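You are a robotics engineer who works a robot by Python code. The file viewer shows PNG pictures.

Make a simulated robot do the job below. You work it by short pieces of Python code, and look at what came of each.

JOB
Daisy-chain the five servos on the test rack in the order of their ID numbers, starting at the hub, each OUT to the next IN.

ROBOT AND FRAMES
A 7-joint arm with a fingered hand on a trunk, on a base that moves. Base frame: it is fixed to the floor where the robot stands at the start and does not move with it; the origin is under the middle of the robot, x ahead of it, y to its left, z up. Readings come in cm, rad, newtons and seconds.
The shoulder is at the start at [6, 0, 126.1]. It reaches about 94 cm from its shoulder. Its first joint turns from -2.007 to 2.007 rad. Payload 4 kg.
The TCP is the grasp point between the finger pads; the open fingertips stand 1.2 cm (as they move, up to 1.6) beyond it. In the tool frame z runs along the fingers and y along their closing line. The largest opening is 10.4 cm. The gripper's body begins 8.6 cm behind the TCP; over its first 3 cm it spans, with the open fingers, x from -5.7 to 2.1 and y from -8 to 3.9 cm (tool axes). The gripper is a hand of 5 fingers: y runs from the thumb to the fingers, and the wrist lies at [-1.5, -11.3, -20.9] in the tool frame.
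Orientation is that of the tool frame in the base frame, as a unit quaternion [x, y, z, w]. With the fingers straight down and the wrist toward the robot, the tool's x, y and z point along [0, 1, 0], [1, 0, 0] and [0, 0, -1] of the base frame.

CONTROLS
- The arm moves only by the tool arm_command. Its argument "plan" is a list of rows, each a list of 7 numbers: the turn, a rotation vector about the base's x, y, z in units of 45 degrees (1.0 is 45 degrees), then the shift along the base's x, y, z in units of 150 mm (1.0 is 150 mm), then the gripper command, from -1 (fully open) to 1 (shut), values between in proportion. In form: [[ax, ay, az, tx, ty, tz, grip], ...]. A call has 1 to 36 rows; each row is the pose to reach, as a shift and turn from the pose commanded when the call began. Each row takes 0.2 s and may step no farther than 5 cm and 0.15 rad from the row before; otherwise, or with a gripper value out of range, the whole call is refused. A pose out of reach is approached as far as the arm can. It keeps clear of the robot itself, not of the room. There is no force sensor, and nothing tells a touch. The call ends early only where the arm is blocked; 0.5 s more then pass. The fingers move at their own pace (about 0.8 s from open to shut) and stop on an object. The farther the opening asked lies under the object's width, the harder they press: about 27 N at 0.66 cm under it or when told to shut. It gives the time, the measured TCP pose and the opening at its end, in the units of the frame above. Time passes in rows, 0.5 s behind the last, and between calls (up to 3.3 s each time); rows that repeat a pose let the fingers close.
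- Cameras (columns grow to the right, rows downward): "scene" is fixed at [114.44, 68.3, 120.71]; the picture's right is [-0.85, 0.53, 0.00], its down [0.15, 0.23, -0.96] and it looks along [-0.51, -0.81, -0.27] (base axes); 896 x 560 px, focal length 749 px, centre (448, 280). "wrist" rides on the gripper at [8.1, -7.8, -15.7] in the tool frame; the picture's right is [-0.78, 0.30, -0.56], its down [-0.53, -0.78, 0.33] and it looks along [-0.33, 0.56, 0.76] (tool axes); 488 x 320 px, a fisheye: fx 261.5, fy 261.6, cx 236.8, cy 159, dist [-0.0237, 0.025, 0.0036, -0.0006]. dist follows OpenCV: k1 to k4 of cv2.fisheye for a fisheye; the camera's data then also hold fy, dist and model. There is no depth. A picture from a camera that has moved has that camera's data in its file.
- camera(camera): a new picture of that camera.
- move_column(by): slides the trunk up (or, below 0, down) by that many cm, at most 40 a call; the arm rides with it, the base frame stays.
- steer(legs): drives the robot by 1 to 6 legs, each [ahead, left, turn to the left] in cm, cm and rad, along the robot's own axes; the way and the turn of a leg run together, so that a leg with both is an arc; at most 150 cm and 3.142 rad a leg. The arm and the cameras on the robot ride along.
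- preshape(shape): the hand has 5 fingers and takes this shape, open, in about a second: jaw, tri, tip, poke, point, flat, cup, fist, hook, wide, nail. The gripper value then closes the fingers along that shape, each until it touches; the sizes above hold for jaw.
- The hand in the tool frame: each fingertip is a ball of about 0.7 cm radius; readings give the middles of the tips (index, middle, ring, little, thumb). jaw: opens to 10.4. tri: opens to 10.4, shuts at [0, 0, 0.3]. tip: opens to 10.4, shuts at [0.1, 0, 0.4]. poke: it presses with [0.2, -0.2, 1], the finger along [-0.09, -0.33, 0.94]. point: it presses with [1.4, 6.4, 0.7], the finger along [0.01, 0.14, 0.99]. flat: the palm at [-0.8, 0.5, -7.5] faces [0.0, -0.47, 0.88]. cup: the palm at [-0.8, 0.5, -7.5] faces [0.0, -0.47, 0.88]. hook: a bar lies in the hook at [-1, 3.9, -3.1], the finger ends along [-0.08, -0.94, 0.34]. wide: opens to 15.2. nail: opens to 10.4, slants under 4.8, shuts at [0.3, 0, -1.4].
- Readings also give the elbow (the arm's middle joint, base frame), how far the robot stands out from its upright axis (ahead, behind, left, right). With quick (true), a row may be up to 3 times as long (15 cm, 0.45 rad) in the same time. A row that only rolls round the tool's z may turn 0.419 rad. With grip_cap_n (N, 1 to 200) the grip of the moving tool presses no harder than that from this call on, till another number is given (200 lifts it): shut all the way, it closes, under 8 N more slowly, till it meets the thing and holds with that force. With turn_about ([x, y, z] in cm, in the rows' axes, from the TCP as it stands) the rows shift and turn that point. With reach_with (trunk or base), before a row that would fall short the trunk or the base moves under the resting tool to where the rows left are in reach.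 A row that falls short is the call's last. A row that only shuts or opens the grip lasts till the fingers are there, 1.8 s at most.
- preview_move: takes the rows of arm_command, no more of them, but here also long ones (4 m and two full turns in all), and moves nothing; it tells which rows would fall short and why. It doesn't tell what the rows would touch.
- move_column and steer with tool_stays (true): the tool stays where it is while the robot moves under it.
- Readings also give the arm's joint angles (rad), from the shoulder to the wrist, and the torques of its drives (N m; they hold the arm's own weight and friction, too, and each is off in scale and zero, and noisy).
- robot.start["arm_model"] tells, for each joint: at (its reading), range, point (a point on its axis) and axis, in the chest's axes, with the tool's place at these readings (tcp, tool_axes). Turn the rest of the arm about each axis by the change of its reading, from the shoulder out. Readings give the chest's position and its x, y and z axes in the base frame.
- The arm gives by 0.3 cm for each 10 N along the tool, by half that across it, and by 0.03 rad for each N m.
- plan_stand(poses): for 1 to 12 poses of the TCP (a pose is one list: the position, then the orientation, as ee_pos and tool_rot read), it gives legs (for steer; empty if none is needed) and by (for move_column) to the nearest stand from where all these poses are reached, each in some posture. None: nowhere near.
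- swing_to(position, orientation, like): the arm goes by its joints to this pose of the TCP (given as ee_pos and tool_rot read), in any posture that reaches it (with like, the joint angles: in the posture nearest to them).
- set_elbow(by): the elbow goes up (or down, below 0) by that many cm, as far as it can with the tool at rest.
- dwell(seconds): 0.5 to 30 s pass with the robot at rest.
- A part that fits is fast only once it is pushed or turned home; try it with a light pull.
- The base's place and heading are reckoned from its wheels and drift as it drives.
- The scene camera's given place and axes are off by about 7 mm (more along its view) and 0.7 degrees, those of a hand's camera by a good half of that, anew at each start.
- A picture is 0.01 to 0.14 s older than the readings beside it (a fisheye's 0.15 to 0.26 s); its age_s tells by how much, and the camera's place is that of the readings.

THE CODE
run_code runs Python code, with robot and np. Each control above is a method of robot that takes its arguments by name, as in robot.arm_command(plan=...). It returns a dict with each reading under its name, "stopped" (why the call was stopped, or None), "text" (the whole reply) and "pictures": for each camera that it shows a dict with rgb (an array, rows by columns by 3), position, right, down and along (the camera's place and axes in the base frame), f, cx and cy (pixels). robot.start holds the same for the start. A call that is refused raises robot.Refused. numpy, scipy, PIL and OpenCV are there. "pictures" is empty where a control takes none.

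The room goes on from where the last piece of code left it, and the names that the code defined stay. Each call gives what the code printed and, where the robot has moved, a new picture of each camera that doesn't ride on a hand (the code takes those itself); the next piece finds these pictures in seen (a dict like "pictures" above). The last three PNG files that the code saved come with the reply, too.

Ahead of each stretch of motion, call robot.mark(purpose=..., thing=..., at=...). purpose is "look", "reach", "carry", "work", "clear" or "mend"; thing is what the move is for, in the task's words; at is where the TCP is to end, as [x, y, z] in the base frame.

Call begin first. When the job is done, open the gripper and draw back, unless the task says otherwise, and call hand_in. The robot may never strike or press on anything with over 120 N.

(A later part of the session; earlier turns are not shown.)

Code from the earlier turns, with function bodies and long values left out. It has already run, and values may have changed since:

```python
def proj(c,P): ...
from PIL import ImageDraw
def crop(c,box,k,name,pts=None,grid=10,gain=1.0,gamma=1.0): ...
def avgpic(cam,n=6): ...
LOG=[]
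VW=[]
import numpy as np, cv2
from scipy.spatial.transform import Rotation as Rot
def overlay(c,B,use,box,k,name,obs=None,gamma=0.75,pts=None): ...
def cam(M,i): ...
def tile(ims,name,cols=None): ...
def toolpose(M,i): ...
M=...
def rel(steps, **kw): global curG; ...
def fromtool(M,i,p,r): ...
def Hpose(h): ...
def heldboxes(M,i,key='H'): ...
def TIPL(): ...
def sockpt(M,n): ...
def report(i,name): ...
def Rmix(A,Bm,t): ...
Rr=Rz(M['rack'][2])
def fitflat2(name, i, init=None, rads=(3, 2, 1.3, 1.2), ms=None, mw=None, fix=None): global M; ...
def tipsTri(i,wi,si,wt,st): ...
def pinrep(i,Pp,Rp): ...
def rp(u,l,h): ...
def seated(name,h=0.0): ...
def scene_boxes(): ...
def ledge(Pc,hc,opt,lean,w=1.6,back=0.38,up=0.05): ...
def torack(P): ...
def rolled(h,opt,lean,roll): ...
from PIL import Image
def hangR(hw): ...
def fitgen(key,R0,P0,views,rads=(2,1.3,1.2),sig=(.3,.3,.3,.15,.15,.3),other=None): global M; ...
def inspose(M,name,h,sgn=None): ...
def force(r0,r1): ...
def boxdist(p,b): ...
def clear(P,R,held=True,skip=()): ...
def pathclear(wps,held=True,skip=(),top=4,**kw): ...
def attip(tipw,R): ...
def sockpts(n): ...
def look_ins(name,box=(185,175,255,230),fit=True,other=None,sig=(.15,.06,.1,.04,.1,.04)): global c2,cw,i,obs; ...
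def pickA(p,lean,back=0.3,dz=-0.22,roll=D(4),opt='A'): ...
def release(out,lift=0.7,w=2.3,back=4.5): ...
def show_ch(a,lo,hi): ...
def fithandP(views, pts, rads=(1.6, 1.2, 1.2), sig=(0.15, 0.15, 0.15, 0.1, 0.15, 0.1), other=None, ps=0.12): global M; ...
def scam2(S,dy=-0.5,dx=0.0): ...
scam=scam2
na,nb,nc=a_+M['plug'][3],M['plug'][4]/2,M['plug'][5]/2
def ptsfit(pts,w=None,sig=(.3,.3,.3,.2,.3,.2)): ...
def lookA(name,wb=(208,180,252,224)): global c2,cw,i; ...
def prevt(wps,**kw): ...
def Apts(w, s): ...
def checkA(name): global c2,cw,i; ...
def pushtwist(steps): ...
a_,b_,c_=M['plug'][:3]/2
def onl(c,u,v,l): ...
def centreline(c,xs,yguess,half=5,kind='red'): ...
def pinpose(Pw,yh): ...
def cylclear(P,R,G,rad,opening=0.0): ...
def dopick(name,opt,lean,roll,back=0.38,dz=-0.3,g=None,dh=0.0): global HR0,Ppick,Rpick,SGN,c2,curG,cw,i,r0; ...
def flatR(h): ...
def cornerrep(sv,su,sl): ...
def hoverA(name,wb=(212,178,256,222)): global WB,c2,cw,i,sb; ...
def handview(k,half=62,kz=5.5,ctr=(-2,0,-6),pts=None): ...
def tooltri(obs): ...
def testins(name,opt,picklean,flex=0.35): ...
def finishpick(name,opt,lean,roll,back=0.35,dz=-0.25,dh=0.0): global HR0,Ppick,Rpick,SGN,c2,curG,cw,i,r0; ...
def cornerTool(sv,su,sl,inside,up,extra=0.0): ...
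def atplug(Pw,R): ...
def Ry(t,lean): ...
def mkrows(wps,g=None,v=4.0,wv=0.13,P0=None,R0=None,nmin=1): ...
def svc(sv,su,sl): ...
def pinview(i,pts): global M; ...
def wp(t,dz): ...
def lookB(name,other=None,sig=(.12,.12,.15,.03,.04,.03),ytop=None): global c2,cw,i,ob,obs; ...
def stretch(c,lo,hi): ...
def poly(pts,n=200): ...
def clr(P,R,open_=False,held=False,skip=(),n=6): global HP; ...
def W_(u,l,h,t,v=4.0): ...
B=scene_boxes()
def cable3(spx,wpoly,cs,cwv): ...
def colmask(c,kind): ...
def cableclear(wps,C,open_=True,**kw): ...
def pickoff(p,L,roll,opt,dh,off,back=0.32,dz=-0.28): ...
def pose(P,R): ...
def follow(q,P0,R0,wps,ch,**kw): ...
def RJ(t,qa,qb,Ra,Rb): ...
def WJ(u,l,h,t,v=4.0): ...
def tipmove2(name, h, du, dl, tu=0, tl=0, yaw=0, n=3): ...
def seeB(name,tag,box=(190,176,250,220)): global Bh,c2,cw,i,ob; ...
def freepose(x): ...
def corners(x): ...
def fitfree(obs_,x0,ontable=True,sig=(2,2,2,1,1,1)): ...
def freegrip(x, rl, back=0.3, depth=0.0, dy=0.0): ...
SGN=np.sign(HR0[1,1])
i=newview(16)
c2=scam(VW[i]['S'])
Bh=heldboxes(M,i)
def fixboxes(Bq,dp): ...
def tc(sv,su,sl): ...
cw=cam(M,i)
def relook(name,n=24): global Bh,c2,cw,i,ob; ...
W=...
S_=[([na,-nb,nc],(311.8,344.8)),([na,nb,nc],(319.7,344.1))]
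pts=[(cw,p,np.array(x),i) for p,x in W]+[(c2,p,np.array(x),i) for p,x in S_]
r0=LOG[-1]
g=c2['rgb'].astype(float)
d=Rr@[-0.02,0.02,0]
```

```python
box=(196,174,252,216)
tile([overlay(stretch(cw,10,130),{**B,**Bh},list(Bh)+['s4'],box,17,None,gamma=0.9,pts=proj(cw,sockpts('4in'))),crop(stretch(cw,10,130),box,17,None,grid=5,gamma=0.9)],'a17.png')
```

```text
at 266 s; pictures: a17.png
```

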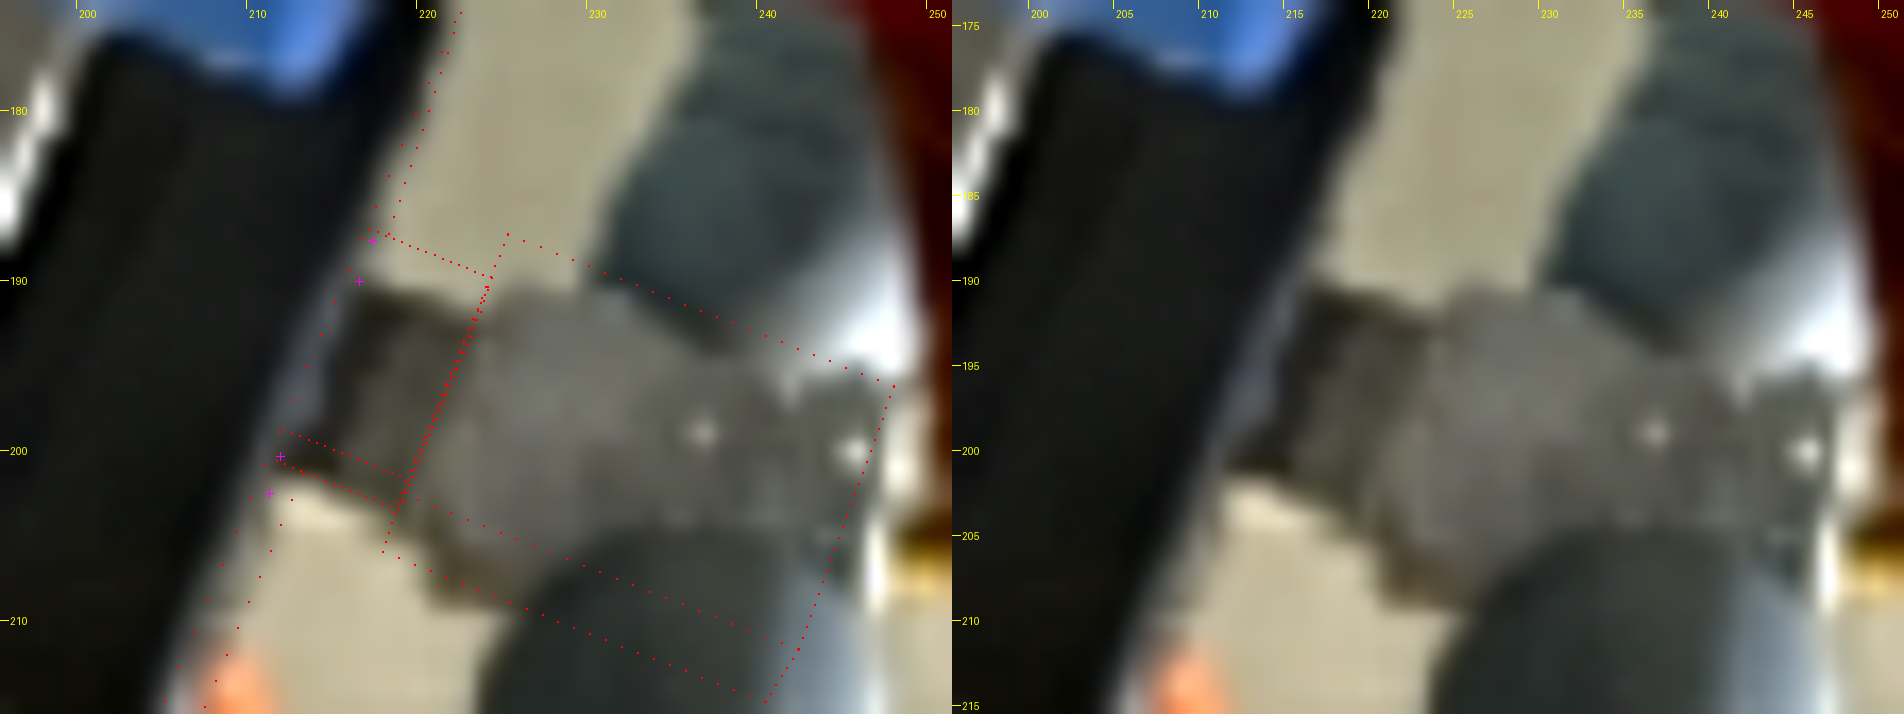

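```python
def rimpts(n,a=0.62,b=0.36):
    s=sockpt(M,n); return [s+Rr@[x*a,y*b,0] for x in(-1,1) for y in (-1,1)]
from scipy.ndimage import map_coordinates
def rectify(c,n,half=(1.9,2.6),res=60,h=None):
    s=(sockpt(M,n+'in')+sockpt(M,n+'out'))/2-Rr@[0.41,0,0]
    us=np.arange(half[0],-half[0],-1/res); ls=np.arange(half[1],-half[1],-1/res)
    P=s+np.array([[u,l,0] for u in us for l in ls])@Rr.T; px=proj(c,P)
    im=np.stack([map_coordinates(c['rgb'][...,k].astype(float),[px[:,1],px[:,0]],order=3) for k in range(3)],-1).reshape(len(us),len(ls),3)
    im=Image.fromarray((np.clip(im/160,0,1)**0.8*255).astype(np.uint8)); d=ImageDraw.Draw(im)
    for sl in (1.286,-1.286):
        x0=(half[1]-sl-0.225)*res; x1=(half[1]-sl+0.225)*res; y0=(half[0]-0.41-0.49)*res; y1=(half[0]-0.41+0.49)*res
        for x in (x0,x1):
            for y in (y0,y1): d.line([x-3,y,x+3,y],fill=(255,0,255)); d.line([x,y-3,x,y+3],fill=(255,0,255))
    d.rectangle([(half[1]-2.298)*res,(half[0]-1.672)*res,(half[1]+2.298)*res,(half[0]+1.672)*res],outline=(255,0,0))
    return im
cand=[]
for k in range(len(VW)):
    c=cam(M,k); s=sockpt(M,'4in'); d=c['position']-s; px=proj(c,s)[0]
    if 10<px[0]<230 and 10<px[1]<310 and d@c['along']<0: cand.append((round(float(d[2]/np.linalg.norm(d)**2*261),1),k,px.round()))
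print(sorted(cand,key=lambda x:-x[0])[:25])
ks=[155,139,163,165,195]
tile([rectify(cam(M,k),'4',res=90) for k in ks]+[rectify(cam(M,155),'5',res=90)],'a18.png',cols=3)
```

```text
[(10.3, 142, array([ 51., 276.])), (10.3, 143, array([ 55., 277.])), (10.1, 154, array([120.,  94.])), (10.0, 155, array([120.,  95.])), (9.7, 141, array([ 62., 278.])), (9.6, 140, array([ 58., 278.])), (8.9, 138, array([ 61., 259.])), (8.9, 139, array([ 65., 261.])), (8.7, 149, array([202.,  12.])), (7.3, 151, array([215.,  12.])), (6.7, 81, array([135., 203.])), (6.7, 109, array([203.,  77.])), (6.6, 80, array([133., 201.])), (6.6, 108, array([203.,  77.])), (6.5, 82, array([127., 200.])), (6.5, 83, array([129., 200.])), (6.5, 87, array([125., 196.])), (6.4, 1, array([206., 130.])), (6.4, 79, array([142., 201.])), (6.4, 84, array([124., 195.])), (6.4, 85, array([125., 197.])), (6.4, 86, array([124., 195.])), (6.3, 78, array([142., 200.])), (5.7, 194, array([170., 269.])), (5.7, 195, array([169., 267.]))]
at 266 s; pictures: a18.png
```

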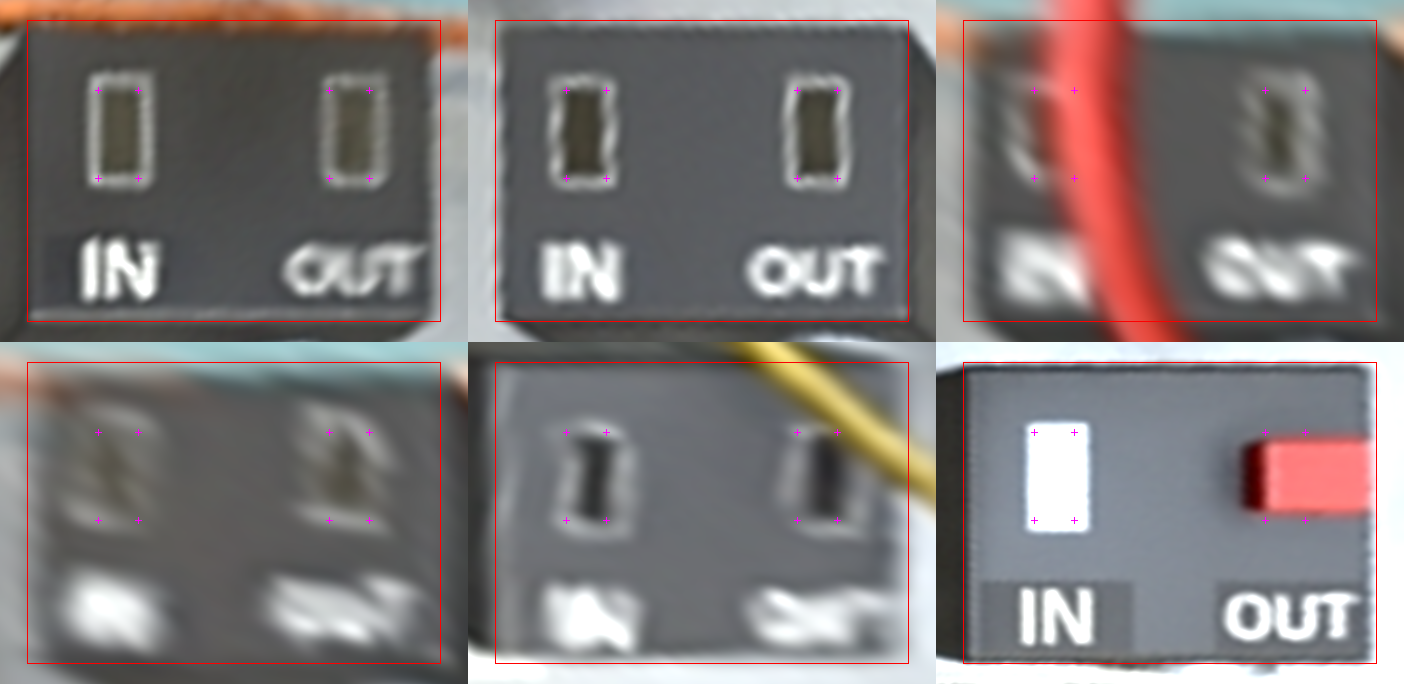

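```python
def nudge(steps):
    # steps: (du,dl,dz,tu,tl) about the plug's centre
    Pt,Rt=toolpose(M,i); pc=Rt@Hpose(M['H'])[0]; st=[]
    for du,dl,dz,tu,tl in steps:
        rv=Rr@np.radians([tl,-tu,0]); Rk=Rot.from_rotvec(rv).as_matrix(); st.append((Rr@[du,dl,dz]+pc-Rk@pc,rv,None))
    return rel(st)
r=nudge([(0.08,0.02,0.08,1.8,0),(0.15,0.03,0.0,3.5,0),(0.15,0.03,-0.2,3.5,0)]); print(force(r0,LOG[-1]))
relook('4in',12)
```

```text
t 267.0 stopped None pos [84.28, -11.05, 89.78] rot [0.694, 0.464, -0.444, 0.325] w 0.33 tips [0.34, 0.67, -1.45] [-0.18, -1.06, -1.61]
  q [-0.539, 1.621, -0.665, 1.037, -0.768, 0.916, 1.047] tau [-0.95, -18.27, -3.39, -2.26, 0.03, -0.12, 0.15] elbow [56.23, 17.88, 123.64] chest [20.14, 0.14, 125.36]
(array([-0.696,  0.603,  6.997]), np.float64(6.557373364784555))
score 396 [-0.072 -0.012 -0.092  0.001  0.001 -0.001]
score 391 [-0.072 -0.013 -0.092  0.001  0.001 -0.001]
score 393 [-0.072 -0.012 -0.092  0.001  0.001 -0.001]
tip - socket (u,l,h) [ 0.298  0.138 -0.382] axis tilt u,l [ 3.3 -1.4] yaw -0.2
cam [-1.162 17.625  3.593]
at 267 s; pictures: scene
```

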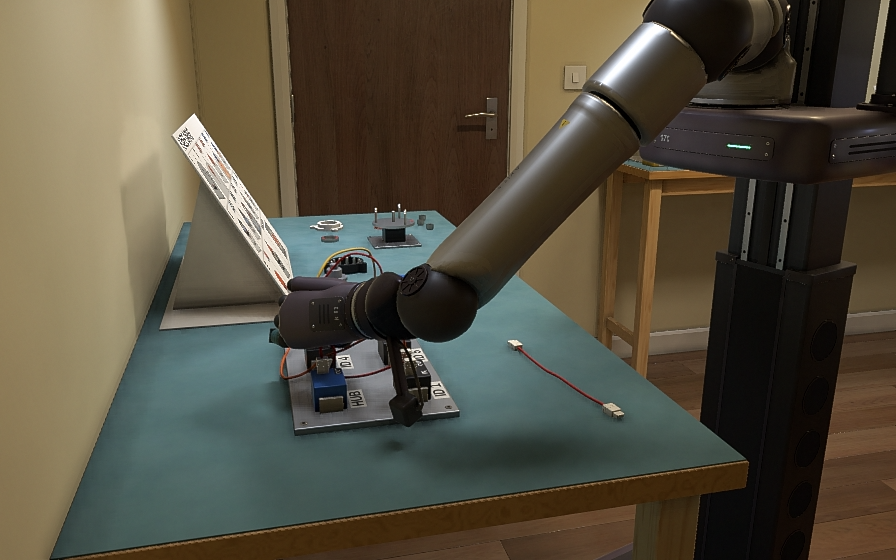

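```python
box=(200,174,256,216)
tile([overlay(stretch(cw,10,130),{**B,'s':seated('4in')},['s','s4'],box,17,None,gamma=0.9,pts=proj(cw,sockpts('4in'))),crop(stretch(cw,10,130),box,17,None,grid=5,gamma=0.9)],'a19.png')
```

```text
at 267 s; pictures: a19.png
```

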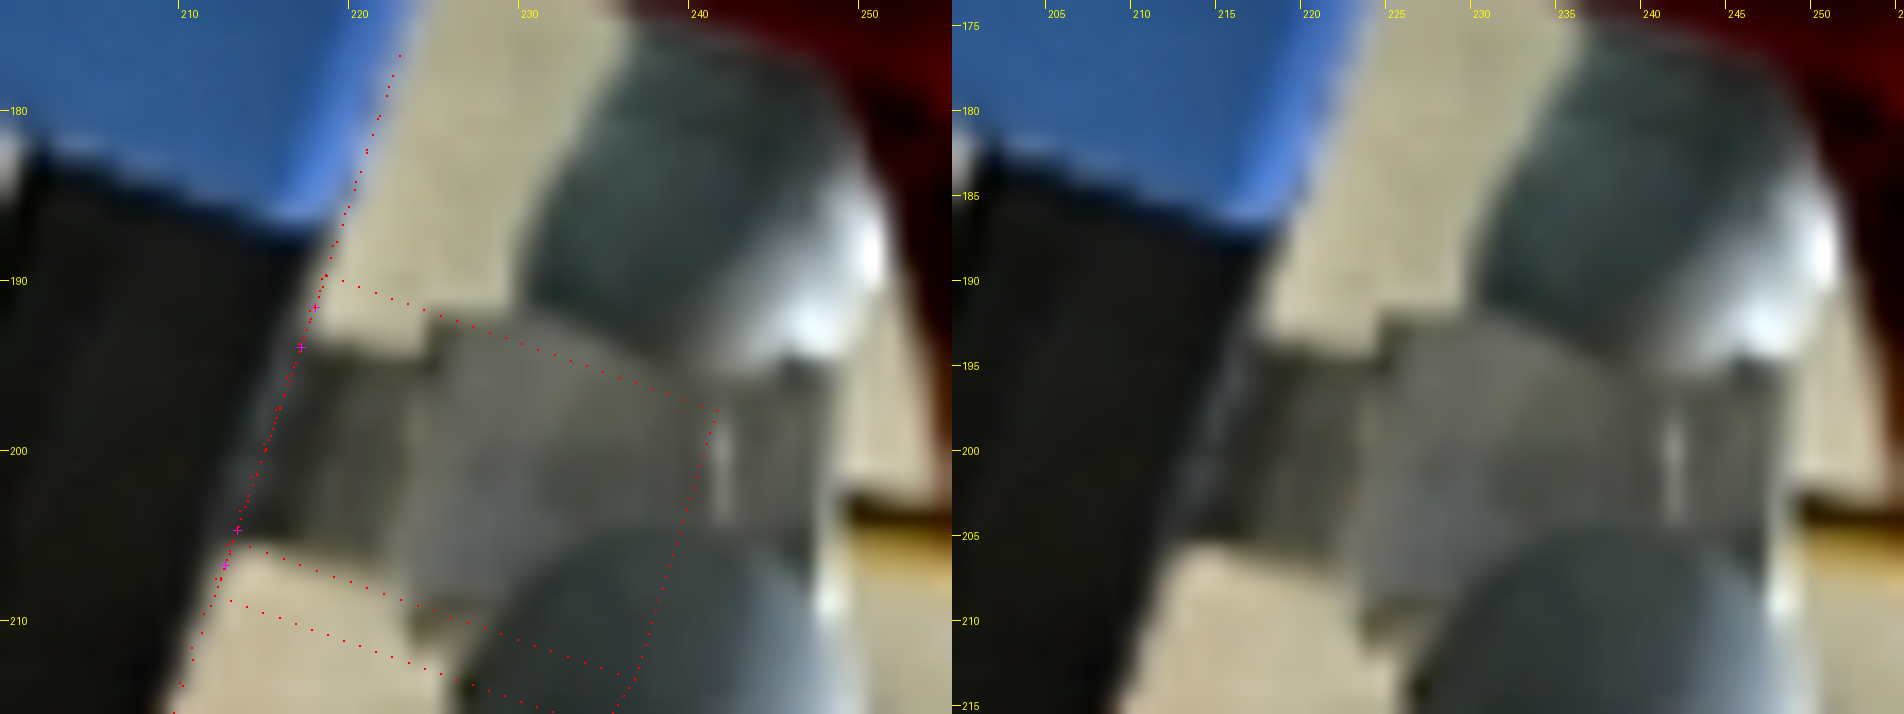

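```python
import inspect
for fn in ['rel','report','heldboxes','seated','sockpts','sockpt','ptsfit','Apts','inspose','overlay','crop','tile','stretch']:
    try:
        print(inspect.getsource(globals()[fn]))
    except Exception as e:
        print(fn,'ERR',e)
relook('4in')
box=(195,170,275,235)
tile([overlay(stretch(cw,10,130),{**B,'s':seated('4in')},['s','s4'],box,12,None,gamma=0.9,pts=proj(cw,sockpts('4in'))),crop(stretch(cw,10,130),box,12,None,grid=5,gamma=0.9)],'n1.png')
from PIL import Image
Image.fromarray(np.clip(cw['rgb'],0,255).astype(np.uint8)).resize((976,640),Image.LANCZOS).save('n2.png')
print(force(r0,LOG[-1]))
```

```text
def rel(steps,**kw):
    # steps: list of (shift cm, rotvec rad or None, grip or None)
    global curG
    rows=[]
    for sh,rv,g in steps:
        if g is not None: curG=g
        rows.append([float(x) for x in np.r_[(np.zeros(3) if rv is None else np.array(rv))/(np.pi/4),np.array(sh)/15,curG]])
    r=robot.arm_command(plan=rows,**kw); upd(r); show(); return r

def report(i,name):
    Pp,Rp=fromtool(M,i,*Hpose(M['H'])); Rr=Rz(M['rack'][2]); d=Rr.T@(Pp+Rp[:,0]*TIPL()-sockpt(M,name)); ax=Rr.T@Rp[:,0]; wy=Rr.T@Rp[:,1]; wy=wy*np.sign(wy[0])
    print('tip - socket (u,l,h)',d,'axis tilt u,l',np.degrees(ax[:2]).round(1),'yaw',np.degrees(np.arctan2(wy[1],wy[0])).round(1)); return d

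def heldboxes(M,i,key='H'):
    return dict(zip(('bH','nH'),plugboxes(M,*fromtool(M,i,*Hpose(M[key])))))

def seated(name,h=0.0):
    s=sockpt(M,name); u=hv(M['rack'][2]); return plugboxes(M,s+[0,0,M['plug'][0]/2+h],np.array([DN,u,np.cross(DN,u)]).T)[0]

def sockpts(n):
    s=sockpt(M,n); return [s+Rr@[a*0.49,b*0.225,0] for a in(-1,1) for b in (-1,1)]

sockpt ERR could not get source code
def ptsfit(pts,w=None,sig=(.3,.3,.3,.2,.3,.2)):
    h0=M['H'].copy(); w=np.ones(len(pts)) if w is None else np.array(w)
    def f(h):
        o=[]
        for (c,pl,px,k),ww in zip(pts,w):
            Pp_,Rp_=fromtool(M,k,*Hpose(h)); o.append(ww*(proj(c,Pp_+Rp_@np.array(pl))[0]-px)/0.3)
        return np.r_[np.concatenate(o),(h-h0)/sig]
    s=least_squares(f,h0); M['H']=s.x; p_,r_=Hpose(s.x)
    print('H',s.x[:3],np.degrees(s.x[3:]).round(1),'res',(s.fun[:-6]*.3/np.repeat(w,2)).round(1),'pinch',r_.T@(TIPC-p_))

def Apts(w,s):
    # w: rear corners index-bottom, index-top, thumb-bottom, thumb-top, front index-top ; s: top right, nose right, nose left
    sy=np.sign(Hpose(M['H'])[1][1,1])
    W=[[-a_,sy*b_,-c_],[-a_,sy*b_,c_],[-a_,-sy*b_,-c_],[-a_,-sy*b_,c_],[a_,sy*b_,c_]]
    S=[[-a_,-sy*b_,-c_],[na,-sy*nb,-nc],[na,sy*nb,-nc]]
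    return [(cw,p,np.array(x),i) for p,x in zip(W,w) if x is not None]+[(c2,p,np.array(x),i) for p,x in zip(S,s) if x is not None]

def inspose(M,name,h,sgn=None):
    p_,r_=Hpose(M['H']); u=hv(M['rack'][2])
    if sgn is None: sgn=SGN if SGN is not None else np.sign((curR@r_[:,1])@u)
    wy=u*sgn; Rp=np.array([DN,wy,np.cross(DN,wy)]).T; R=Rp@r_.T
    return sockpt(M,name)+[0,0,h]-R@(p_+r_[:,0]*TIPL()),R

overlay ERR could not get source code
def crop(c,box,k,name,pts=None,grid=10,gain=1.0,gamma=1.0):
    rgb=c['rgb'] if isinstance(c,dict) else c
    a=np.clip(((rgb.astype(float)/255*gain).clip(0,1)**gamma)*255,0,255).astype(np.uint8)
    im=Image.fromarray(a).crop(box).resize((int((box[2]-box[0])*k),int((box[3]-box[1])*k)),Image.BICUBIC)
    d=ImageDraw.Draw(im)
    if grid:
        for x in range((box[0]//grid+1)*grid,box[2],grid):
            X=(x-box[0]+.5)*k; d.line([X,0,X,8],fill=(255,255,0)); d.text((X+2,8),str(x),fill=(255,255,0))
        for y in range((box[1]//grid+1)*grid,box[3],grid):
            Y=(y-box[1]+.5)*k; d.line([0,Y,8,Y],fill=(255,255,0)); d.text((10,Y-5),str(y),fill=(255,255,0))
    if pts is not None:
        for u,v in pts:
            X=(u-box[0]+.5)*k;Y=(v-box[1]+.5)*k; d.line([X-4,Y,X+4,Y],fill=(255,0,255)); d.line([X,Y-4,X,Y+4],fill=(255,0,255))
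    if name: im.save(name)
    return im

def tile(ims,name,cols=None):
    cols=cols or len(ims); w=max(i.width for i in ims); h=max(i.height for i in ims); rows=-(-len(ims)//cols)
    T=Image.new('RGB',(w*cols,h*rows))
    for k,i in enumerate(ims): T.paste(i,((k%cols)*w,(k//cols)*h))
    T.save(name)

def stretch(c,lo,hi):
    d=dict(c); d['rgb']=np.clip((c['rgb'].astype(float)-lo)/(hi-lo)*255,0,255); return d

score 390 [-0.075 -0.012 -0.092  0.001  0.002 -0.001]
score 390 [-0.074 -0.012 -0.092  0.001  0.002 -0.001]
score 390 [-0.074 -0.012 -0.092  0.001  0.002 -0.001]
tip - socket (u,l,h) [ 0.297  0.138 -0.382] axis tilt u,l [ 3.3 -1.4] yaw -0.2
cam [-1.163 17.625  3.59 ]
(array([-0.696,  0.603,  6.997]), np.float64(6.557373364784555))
at 267 s; pictures: n1.png, n2.png
```

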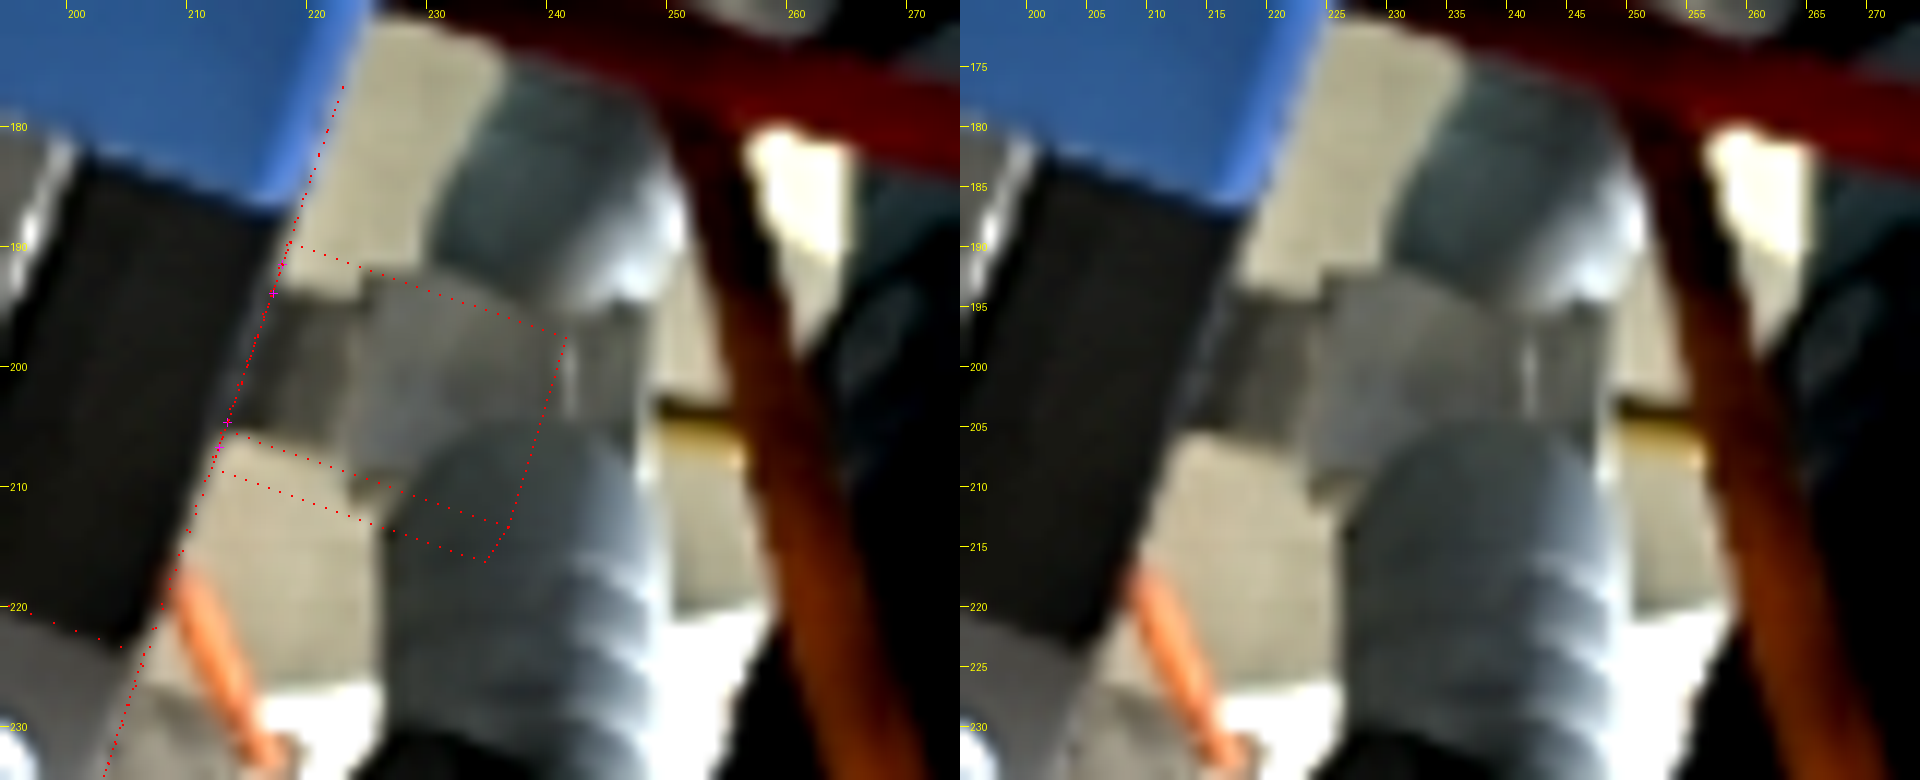

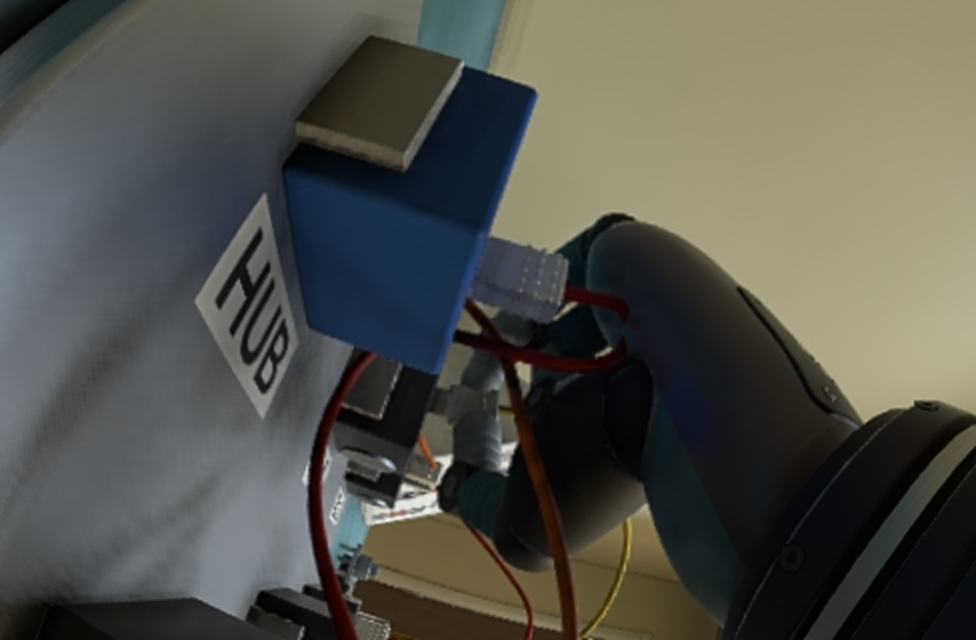

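```python
S=avgpic('scene',24); c2=scam(S)
p=proj(c2,[sockpt(M,'4in')])[0]; print(p)
box=(int(p[0])-22,int(p[1])-36,int(p[0])+22,int(p[1])+10)
tile([overlay(c2,{**B,'s':seated('4in',0.55)},['s','s4'],box,18,None,gamma=0.8,pts=proj(c2,sockpts('4in'))),crop(c2,box,18,None,grid=5,gamma=0.7)],'n3.png')
for nm,c in (('w',cw),('s',c2)):
    s=sockpt(M,'4in'); print(nm,[ (proj(c,[s+Rr@np.eye(3)[k]])[0]-proj(c,[s])[0]).round(2) for k in range(3)])
print(M['H'],SGN,TIPL(),a_,b_,c_,na,nb,nc)
```

```text
[316.237 345.598]
w [array([  4.55, -12.99]), array([ 1.77, -5.22]), array([14.23,  4.94])]
s [array([-8.68,  0.76]), array([0.74, 3.07]), array([-0.4 , -8.04])]
[ 0.53  -0.314 -1.44  -0.054  0.016 -0.001] -1.0 1.525 0.805 0.58 0.35 1.525 0.455 0.18
at 267 s; pictures: n3.png
```

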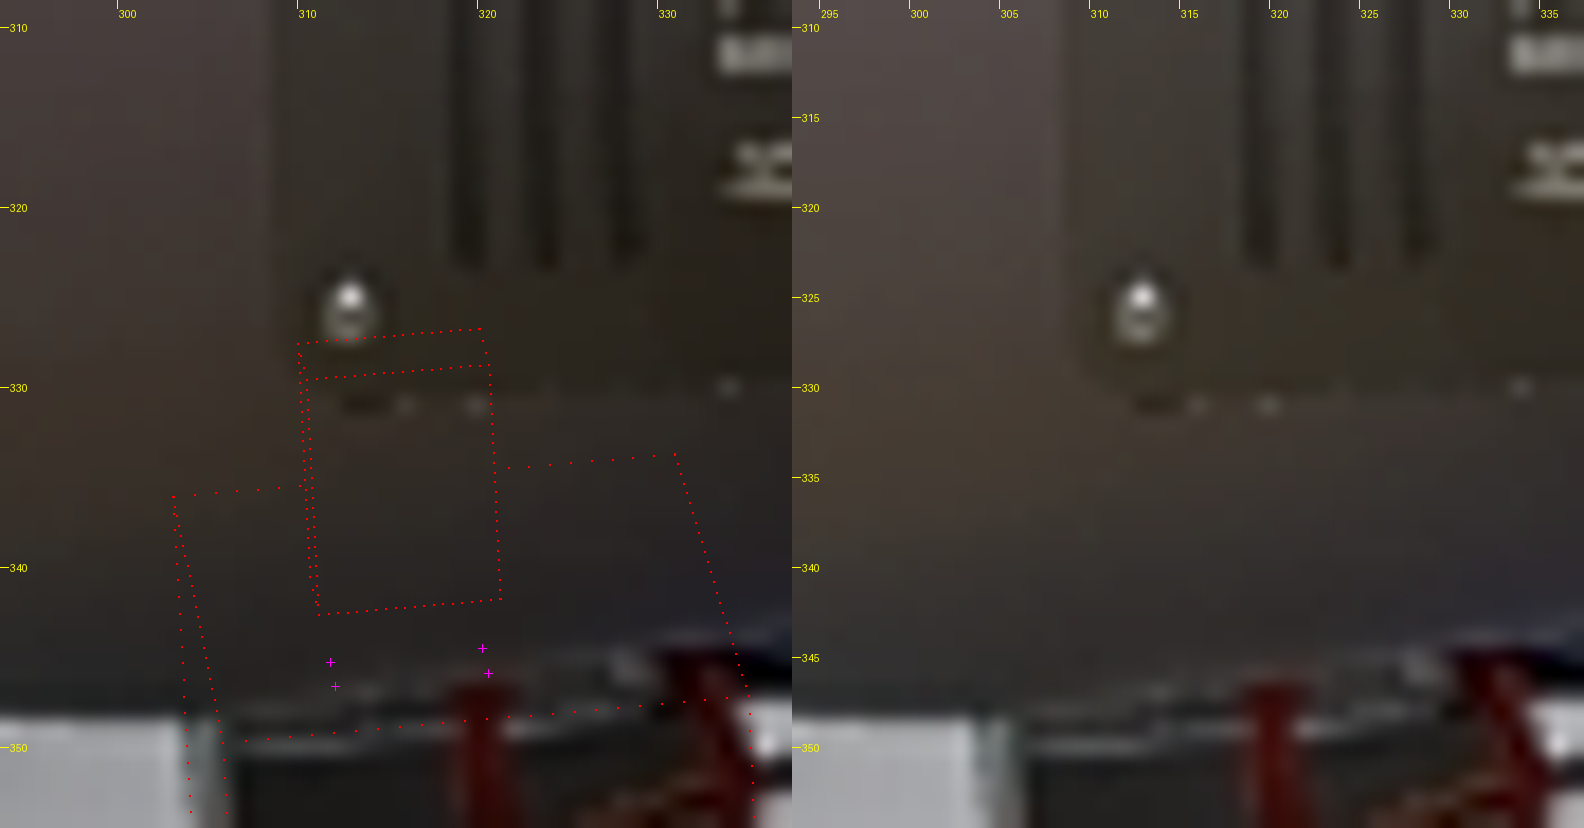

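```python
box=(200,175,260,225)
ims=[];prev=None
print(len(VW))
for k in range(len(VW)-16,len(VW)):
    if 'v%d'%k not in M: continue
    P=np.array(VW[k]['position'])
    if prev is not None and np.linalg.norm(P-prev)<0.02: 
        ims.pop()
    prev=P
    c=cam(M,k)
    im=overlay(stretch(c,10,130),heldboxes(M,k),['bH','nH'],box,9,None,gamma=0.9,pts=proj(c,sockpts('4in')))
    ImageDraw.Draw(im).text((200,20),str(k),fill=(0,255,0)); ims.append(im); print(k,P.round(2))
tile(ims[-8:],'n4.png',cols=4)
```

```text
216
200 [98.51 -3.61 99.24]
201 [98.51 -3.61 99.24]
202 [ 98.29  -3.81 101.31]
203 [ 98.29  -3.81 101.31]
204 [83.33  7.98 90.27]
205 [83.33  7.98 90.27]
206 [83.16  7.92 89.03]
207 [83.16  7.92 89.03]
208 [83.11  8.19 89.08]
209 [83.11  8.19 89.08]
210 [83.12  8.36 88.7 ]
211 [83.12  8.36 88.7 ]
212 [83.43  8.11 88.17]
213 [83.43  8.11 88.17]
214 [83.43  8.11 88.17]
215 [83.43  8.11 88.17]
at 267 s; pictures: none, as the robot has not moved
```

```python
print(len(ims)); tile(ims[-6:],'n5.png',cols=3); import os; print(os.getcwd(),os.path.getsize('n5.png'))
```

```text
7
/workdir/runs/start0 815029
at 267 s; pictures: n5.png
```

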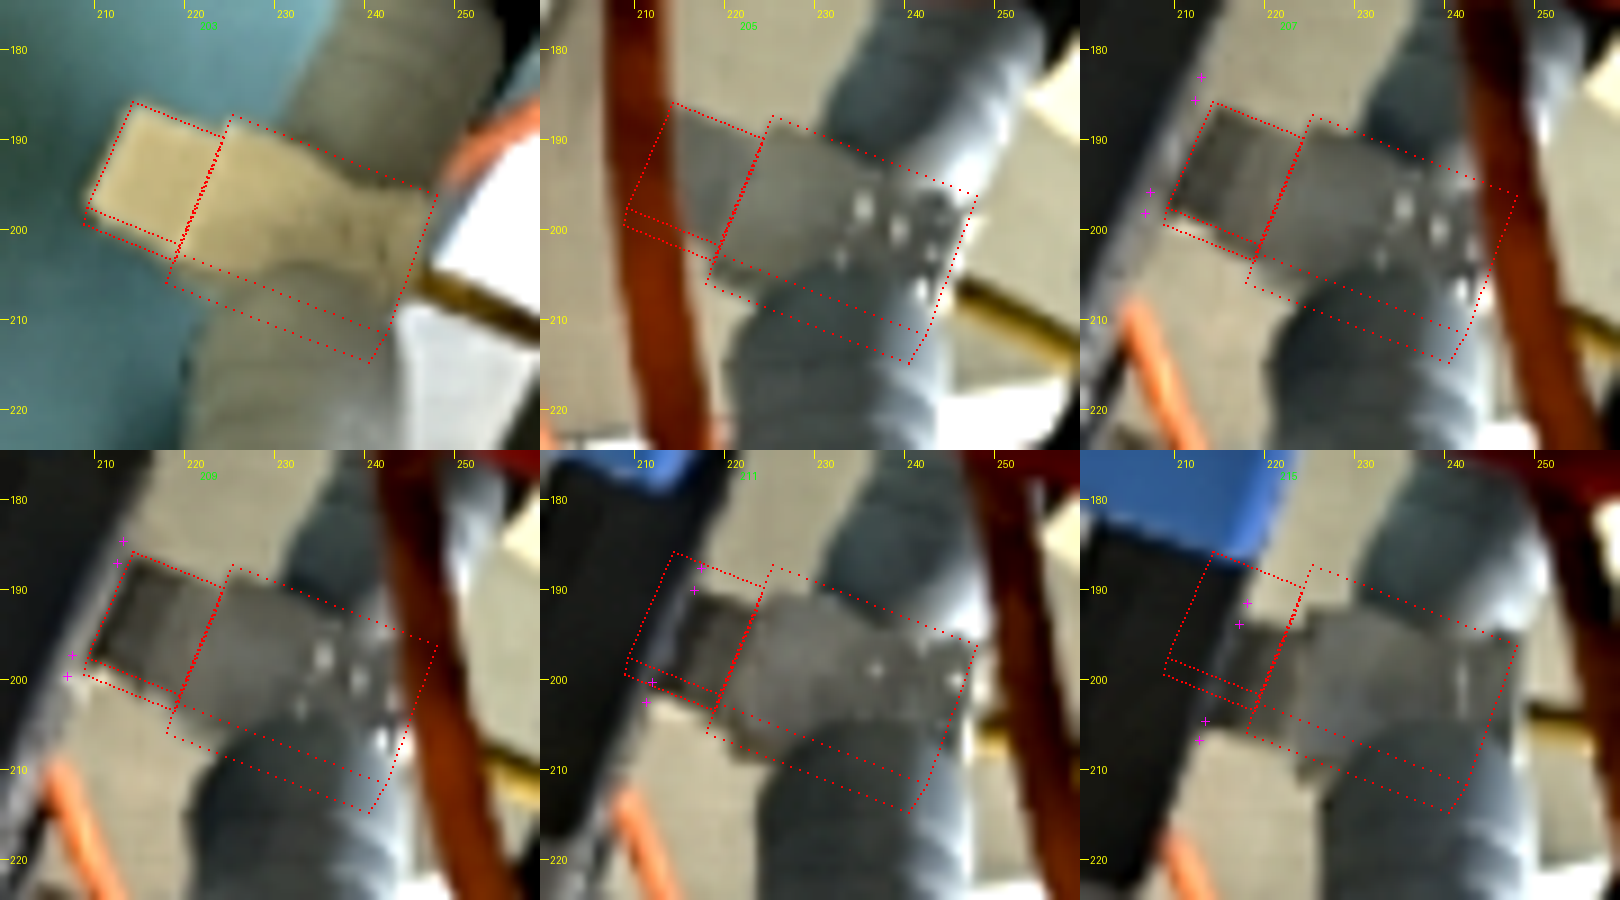

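```python
robot.mark(purpose='work',thing='yellow cable plug into ID4 IN',at=[84.2,-11.05,89.2])
nudge([(0,-0.04,0.1,1,1),(0,-0.08,0.2,2,2)])
print(force(r0,LOG[-1]))
relook('4in')
box=(195,170,275,235)
def shw(name,png,box=(195,170,275,235),k=12):
    tile([overlay(stretch(cw,10,130),{**B,'s':seated(name)},['s','s'+name[0]],box,k,None,gamma=0.9,pts=proj(cw,sockpts(name))),crop(stretch(cw,10,130),box,k,None,grid=5,gamma=0.9)],png)
shw('4in','n6.png',(200,175,260,225),16)
```

```text
t 267.8 stopped None pos [84.26, -11.07, 89.76] rot [0.706, 0.462, -0.425, 0.328] w 0.33 tips [0.34, 0.67, -1.45] [-0.18, -1.06, -1.61]
  q [-0.553, 1.614, -0.679, 1.068, -0.768, 0.883, 1.103] tau [-1.38, -20.38, -4.74, -2.21, -0.19, 0.31, 0.11] elbow [55.48, 17.95, 123.84] chest [20.18, 0.15, 125.35]
(array([ 0.354, -0.349,  2.401]), np.float64(2.6295507479105162))
score 385 [-0.091 -0.067 -0.052  0.     0.002 -0.01 ]
score 385 [-0.089 -0.068 -0.051  0.     0.002 -0.01 ]
score 386 [-0.091 -0.068 -0.051  0.     0.002 -0.01 ]
tip - socket (u,l,h) [ 0.335  0.153 -0.417] axis tilt u,l [4.7 0.2] yaw -0.3
cam [-1.171 17.611  3.844]
at 268 s; pictures: scene, n6.png
```

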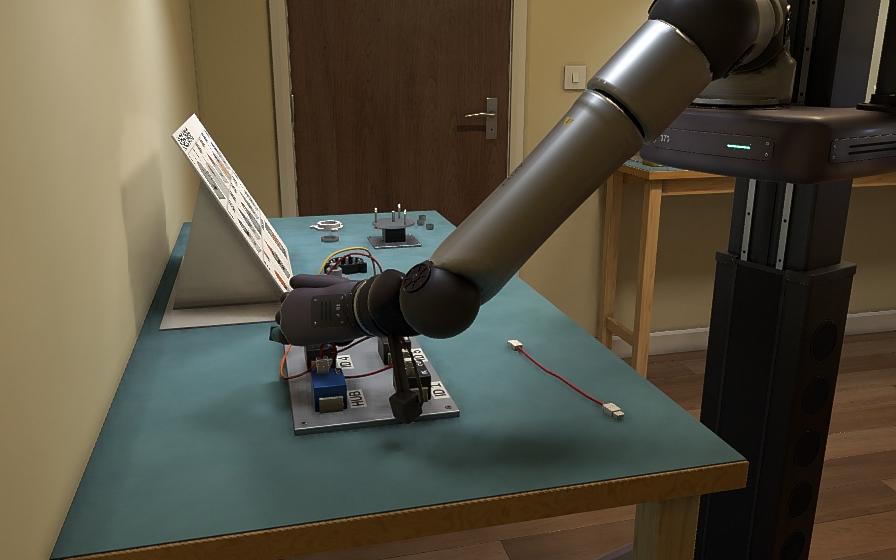

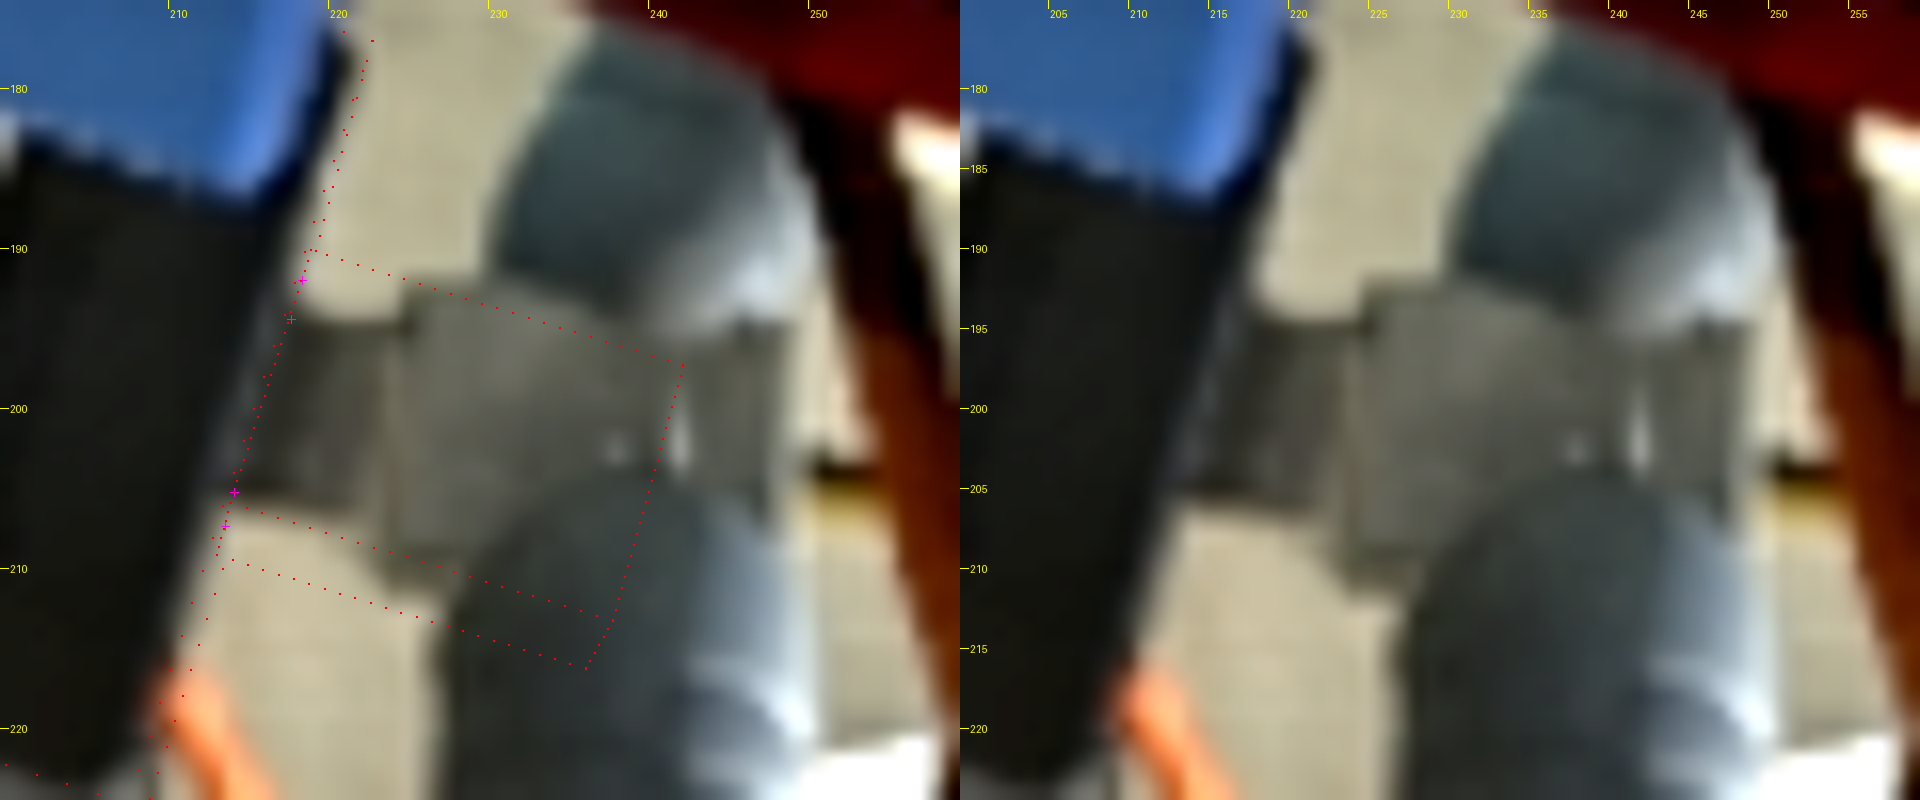

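```python
Hold=M['H'].copy()
Pp,Rp=fromtool(M,i,*Hpose(M['H'])); print((Rr.T@Rp).round(2))
su=np.sign((Rr.T@Rp)[0,1]); sl=np.sign((Rr.T@Rp)[1,2])
pts=[(cw,[a_,su*b_,sl*c_],np.array([224.8,191.4]),i),(cw,[a_,-su*b_,-sl*c_],np.array([223.6,212.2]),i),(cw,[a_,-su*b_,sl*c_],np.array([223.3,208.6]),i),(cw,[-a_,su*b_,sl*c_],np.array([249.2,194.2]),i)]
ptsfit(pts,sig=(.1,.15,.15,.3,.15,.15)); report(i,'4in'); Bh=heldboxes(M,i)
box=(200,175,260,225)
tile([overlay(stretch(cw,10,130),Bh,['bH','nH'],box,16,None,gamma=0.9,pts=proj(cw,sockpts('4in'))),crop(stretch(cw,10,130),box,16,None,grid=5,gamma=0.9)],'n7.png')
print(Hold,M['H'])
```

```text
[[ 0.08 -1.    0.  ]
 [ 0.    0.    1.  ]
 [-1.   -0.08  0.  ]]
H [ 0.34  -0.401 -1.611] [  3.1  -6.5 -13.8] res [ 0.1  0.5 -0.3 -0.2 -0.  -0.1  0.2 -0.2] pinch [-0.084 -0.234 -0.069]
tip - socket (u,l,h) [-0.166  0.052 -0.148] axis tilt u,l [-10.5  -6.7] yaw -1.0
[ 0.53  -0.314 -1.44  -0.054  0.016 -0.001] [ 0.34  -0.401 -1.611  0.055 -0.113 -0.24 ]
at 268 s; pictures: n7.png
```

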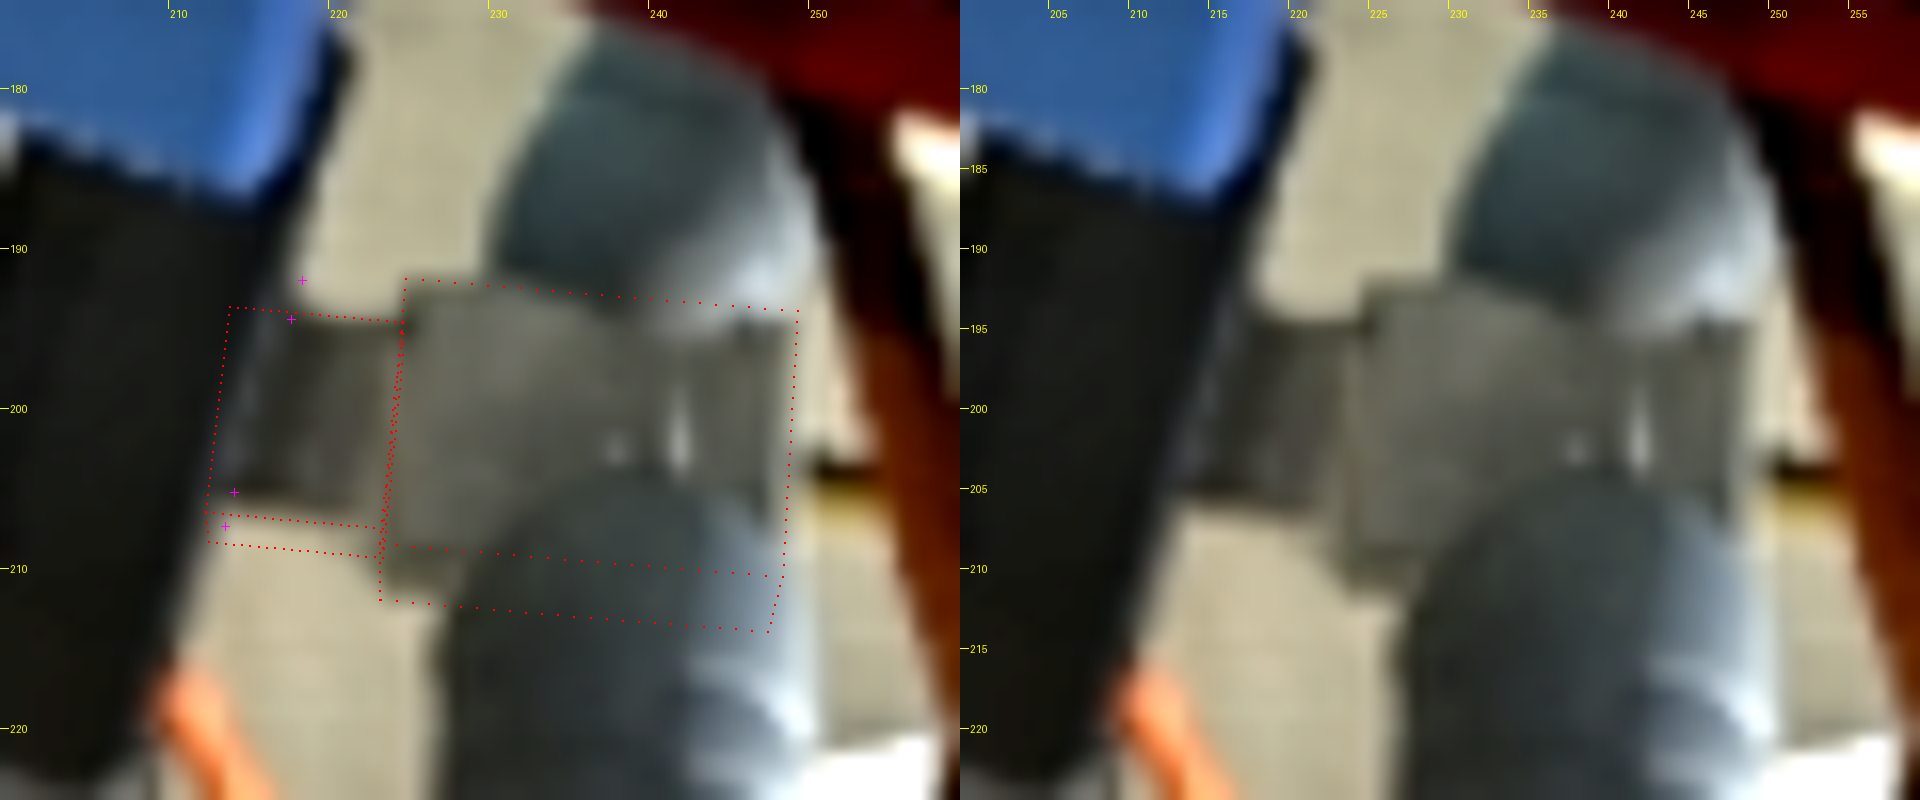

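```python
def tipmove3(name,h,du,dl,tu=0,tl=0,yaw=0,prof=((0.25,0.6),(0.65,1),(1,1))):
    Pt,Rt=toolpose(M,i); p_,r_=Hpose(M['H']); tip=Rt@(p_+r_[:,0]*TIPL()); rv=Rr@np.radians([tl,-tu,yaw])
    d=sockpt(M,name)+Rr@[du,dl,h]-(Pt+tip); st=[]
    for a,z in prof:
        Rk=Rot.from_rotvec(rv*a).as_matrix(); st.append((np.r_[d[:2]*a,d[2]*z]+tip-Rk@tip,rv*a,None))
    print('shift',Rr.T@d); return rel(st)
robot.mark(purpose='work',thing='yellow cable plug into ID4 IN',at=[84.2,-11.05,89.2])
tipmove3('4in',0.12,0.05,0.03,tu=10.5,tl=3)
print(force(r0,LOG[-1]))
relook('4in')
box=(200,175,260,225)
def shH(name,png,box=(200,175,260,225),k=16):
    tile([overlay(stretch(cw,10,130),heldboxes(M,i),['bH','nH'],box,k,None,gamma=0.9,pts=proj(cw,sockpts(name))),crop(stretch(cw,10,130),box,k,None,grid=5,gamma=0.9)],png)
shH('4in','n8.png')
```

```text
shift [ 0.216 -0.022  0.268]
t 268.8 stopped None pos [84.28, -11.27, 90.04] rot [0.743, 0.428, -0.356, 0.371] w 0.33 tips [0.34, 0.67, -1.45] [-0.05, -1.12, -1.56]
  q [-0.614, 1.632, -0.74, 1.14, -0.806, 0.846, 1.363] tau [-0.43, -20.4, -5.93, -2.75, -0.58, 0.77, 0.12] elbow [54.43, 19.92, 122.82] chest [20.26, 0.22, 124.84]
(array([-1.847,  1.811,  2.031]), np.float64(0.9009483760203238))
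score 365 [-0.073  0.093 -0.128  0.004 -0.003 -0.005]
score 367 [-0.067  0.092 -0.127  0.004 -0.004 -0.006]
score 360 [-0.071  0.092 -0.127  0.004 -0.003 -0.006]
tip - socket (u,l,h) [0.016 0.062 0.049] axis tilt u,l [ 0.1 -3. ] yaw -0.3
cam [-1.156 17.564  4.003]
at 269 s; pictures: scene, n8.png
```

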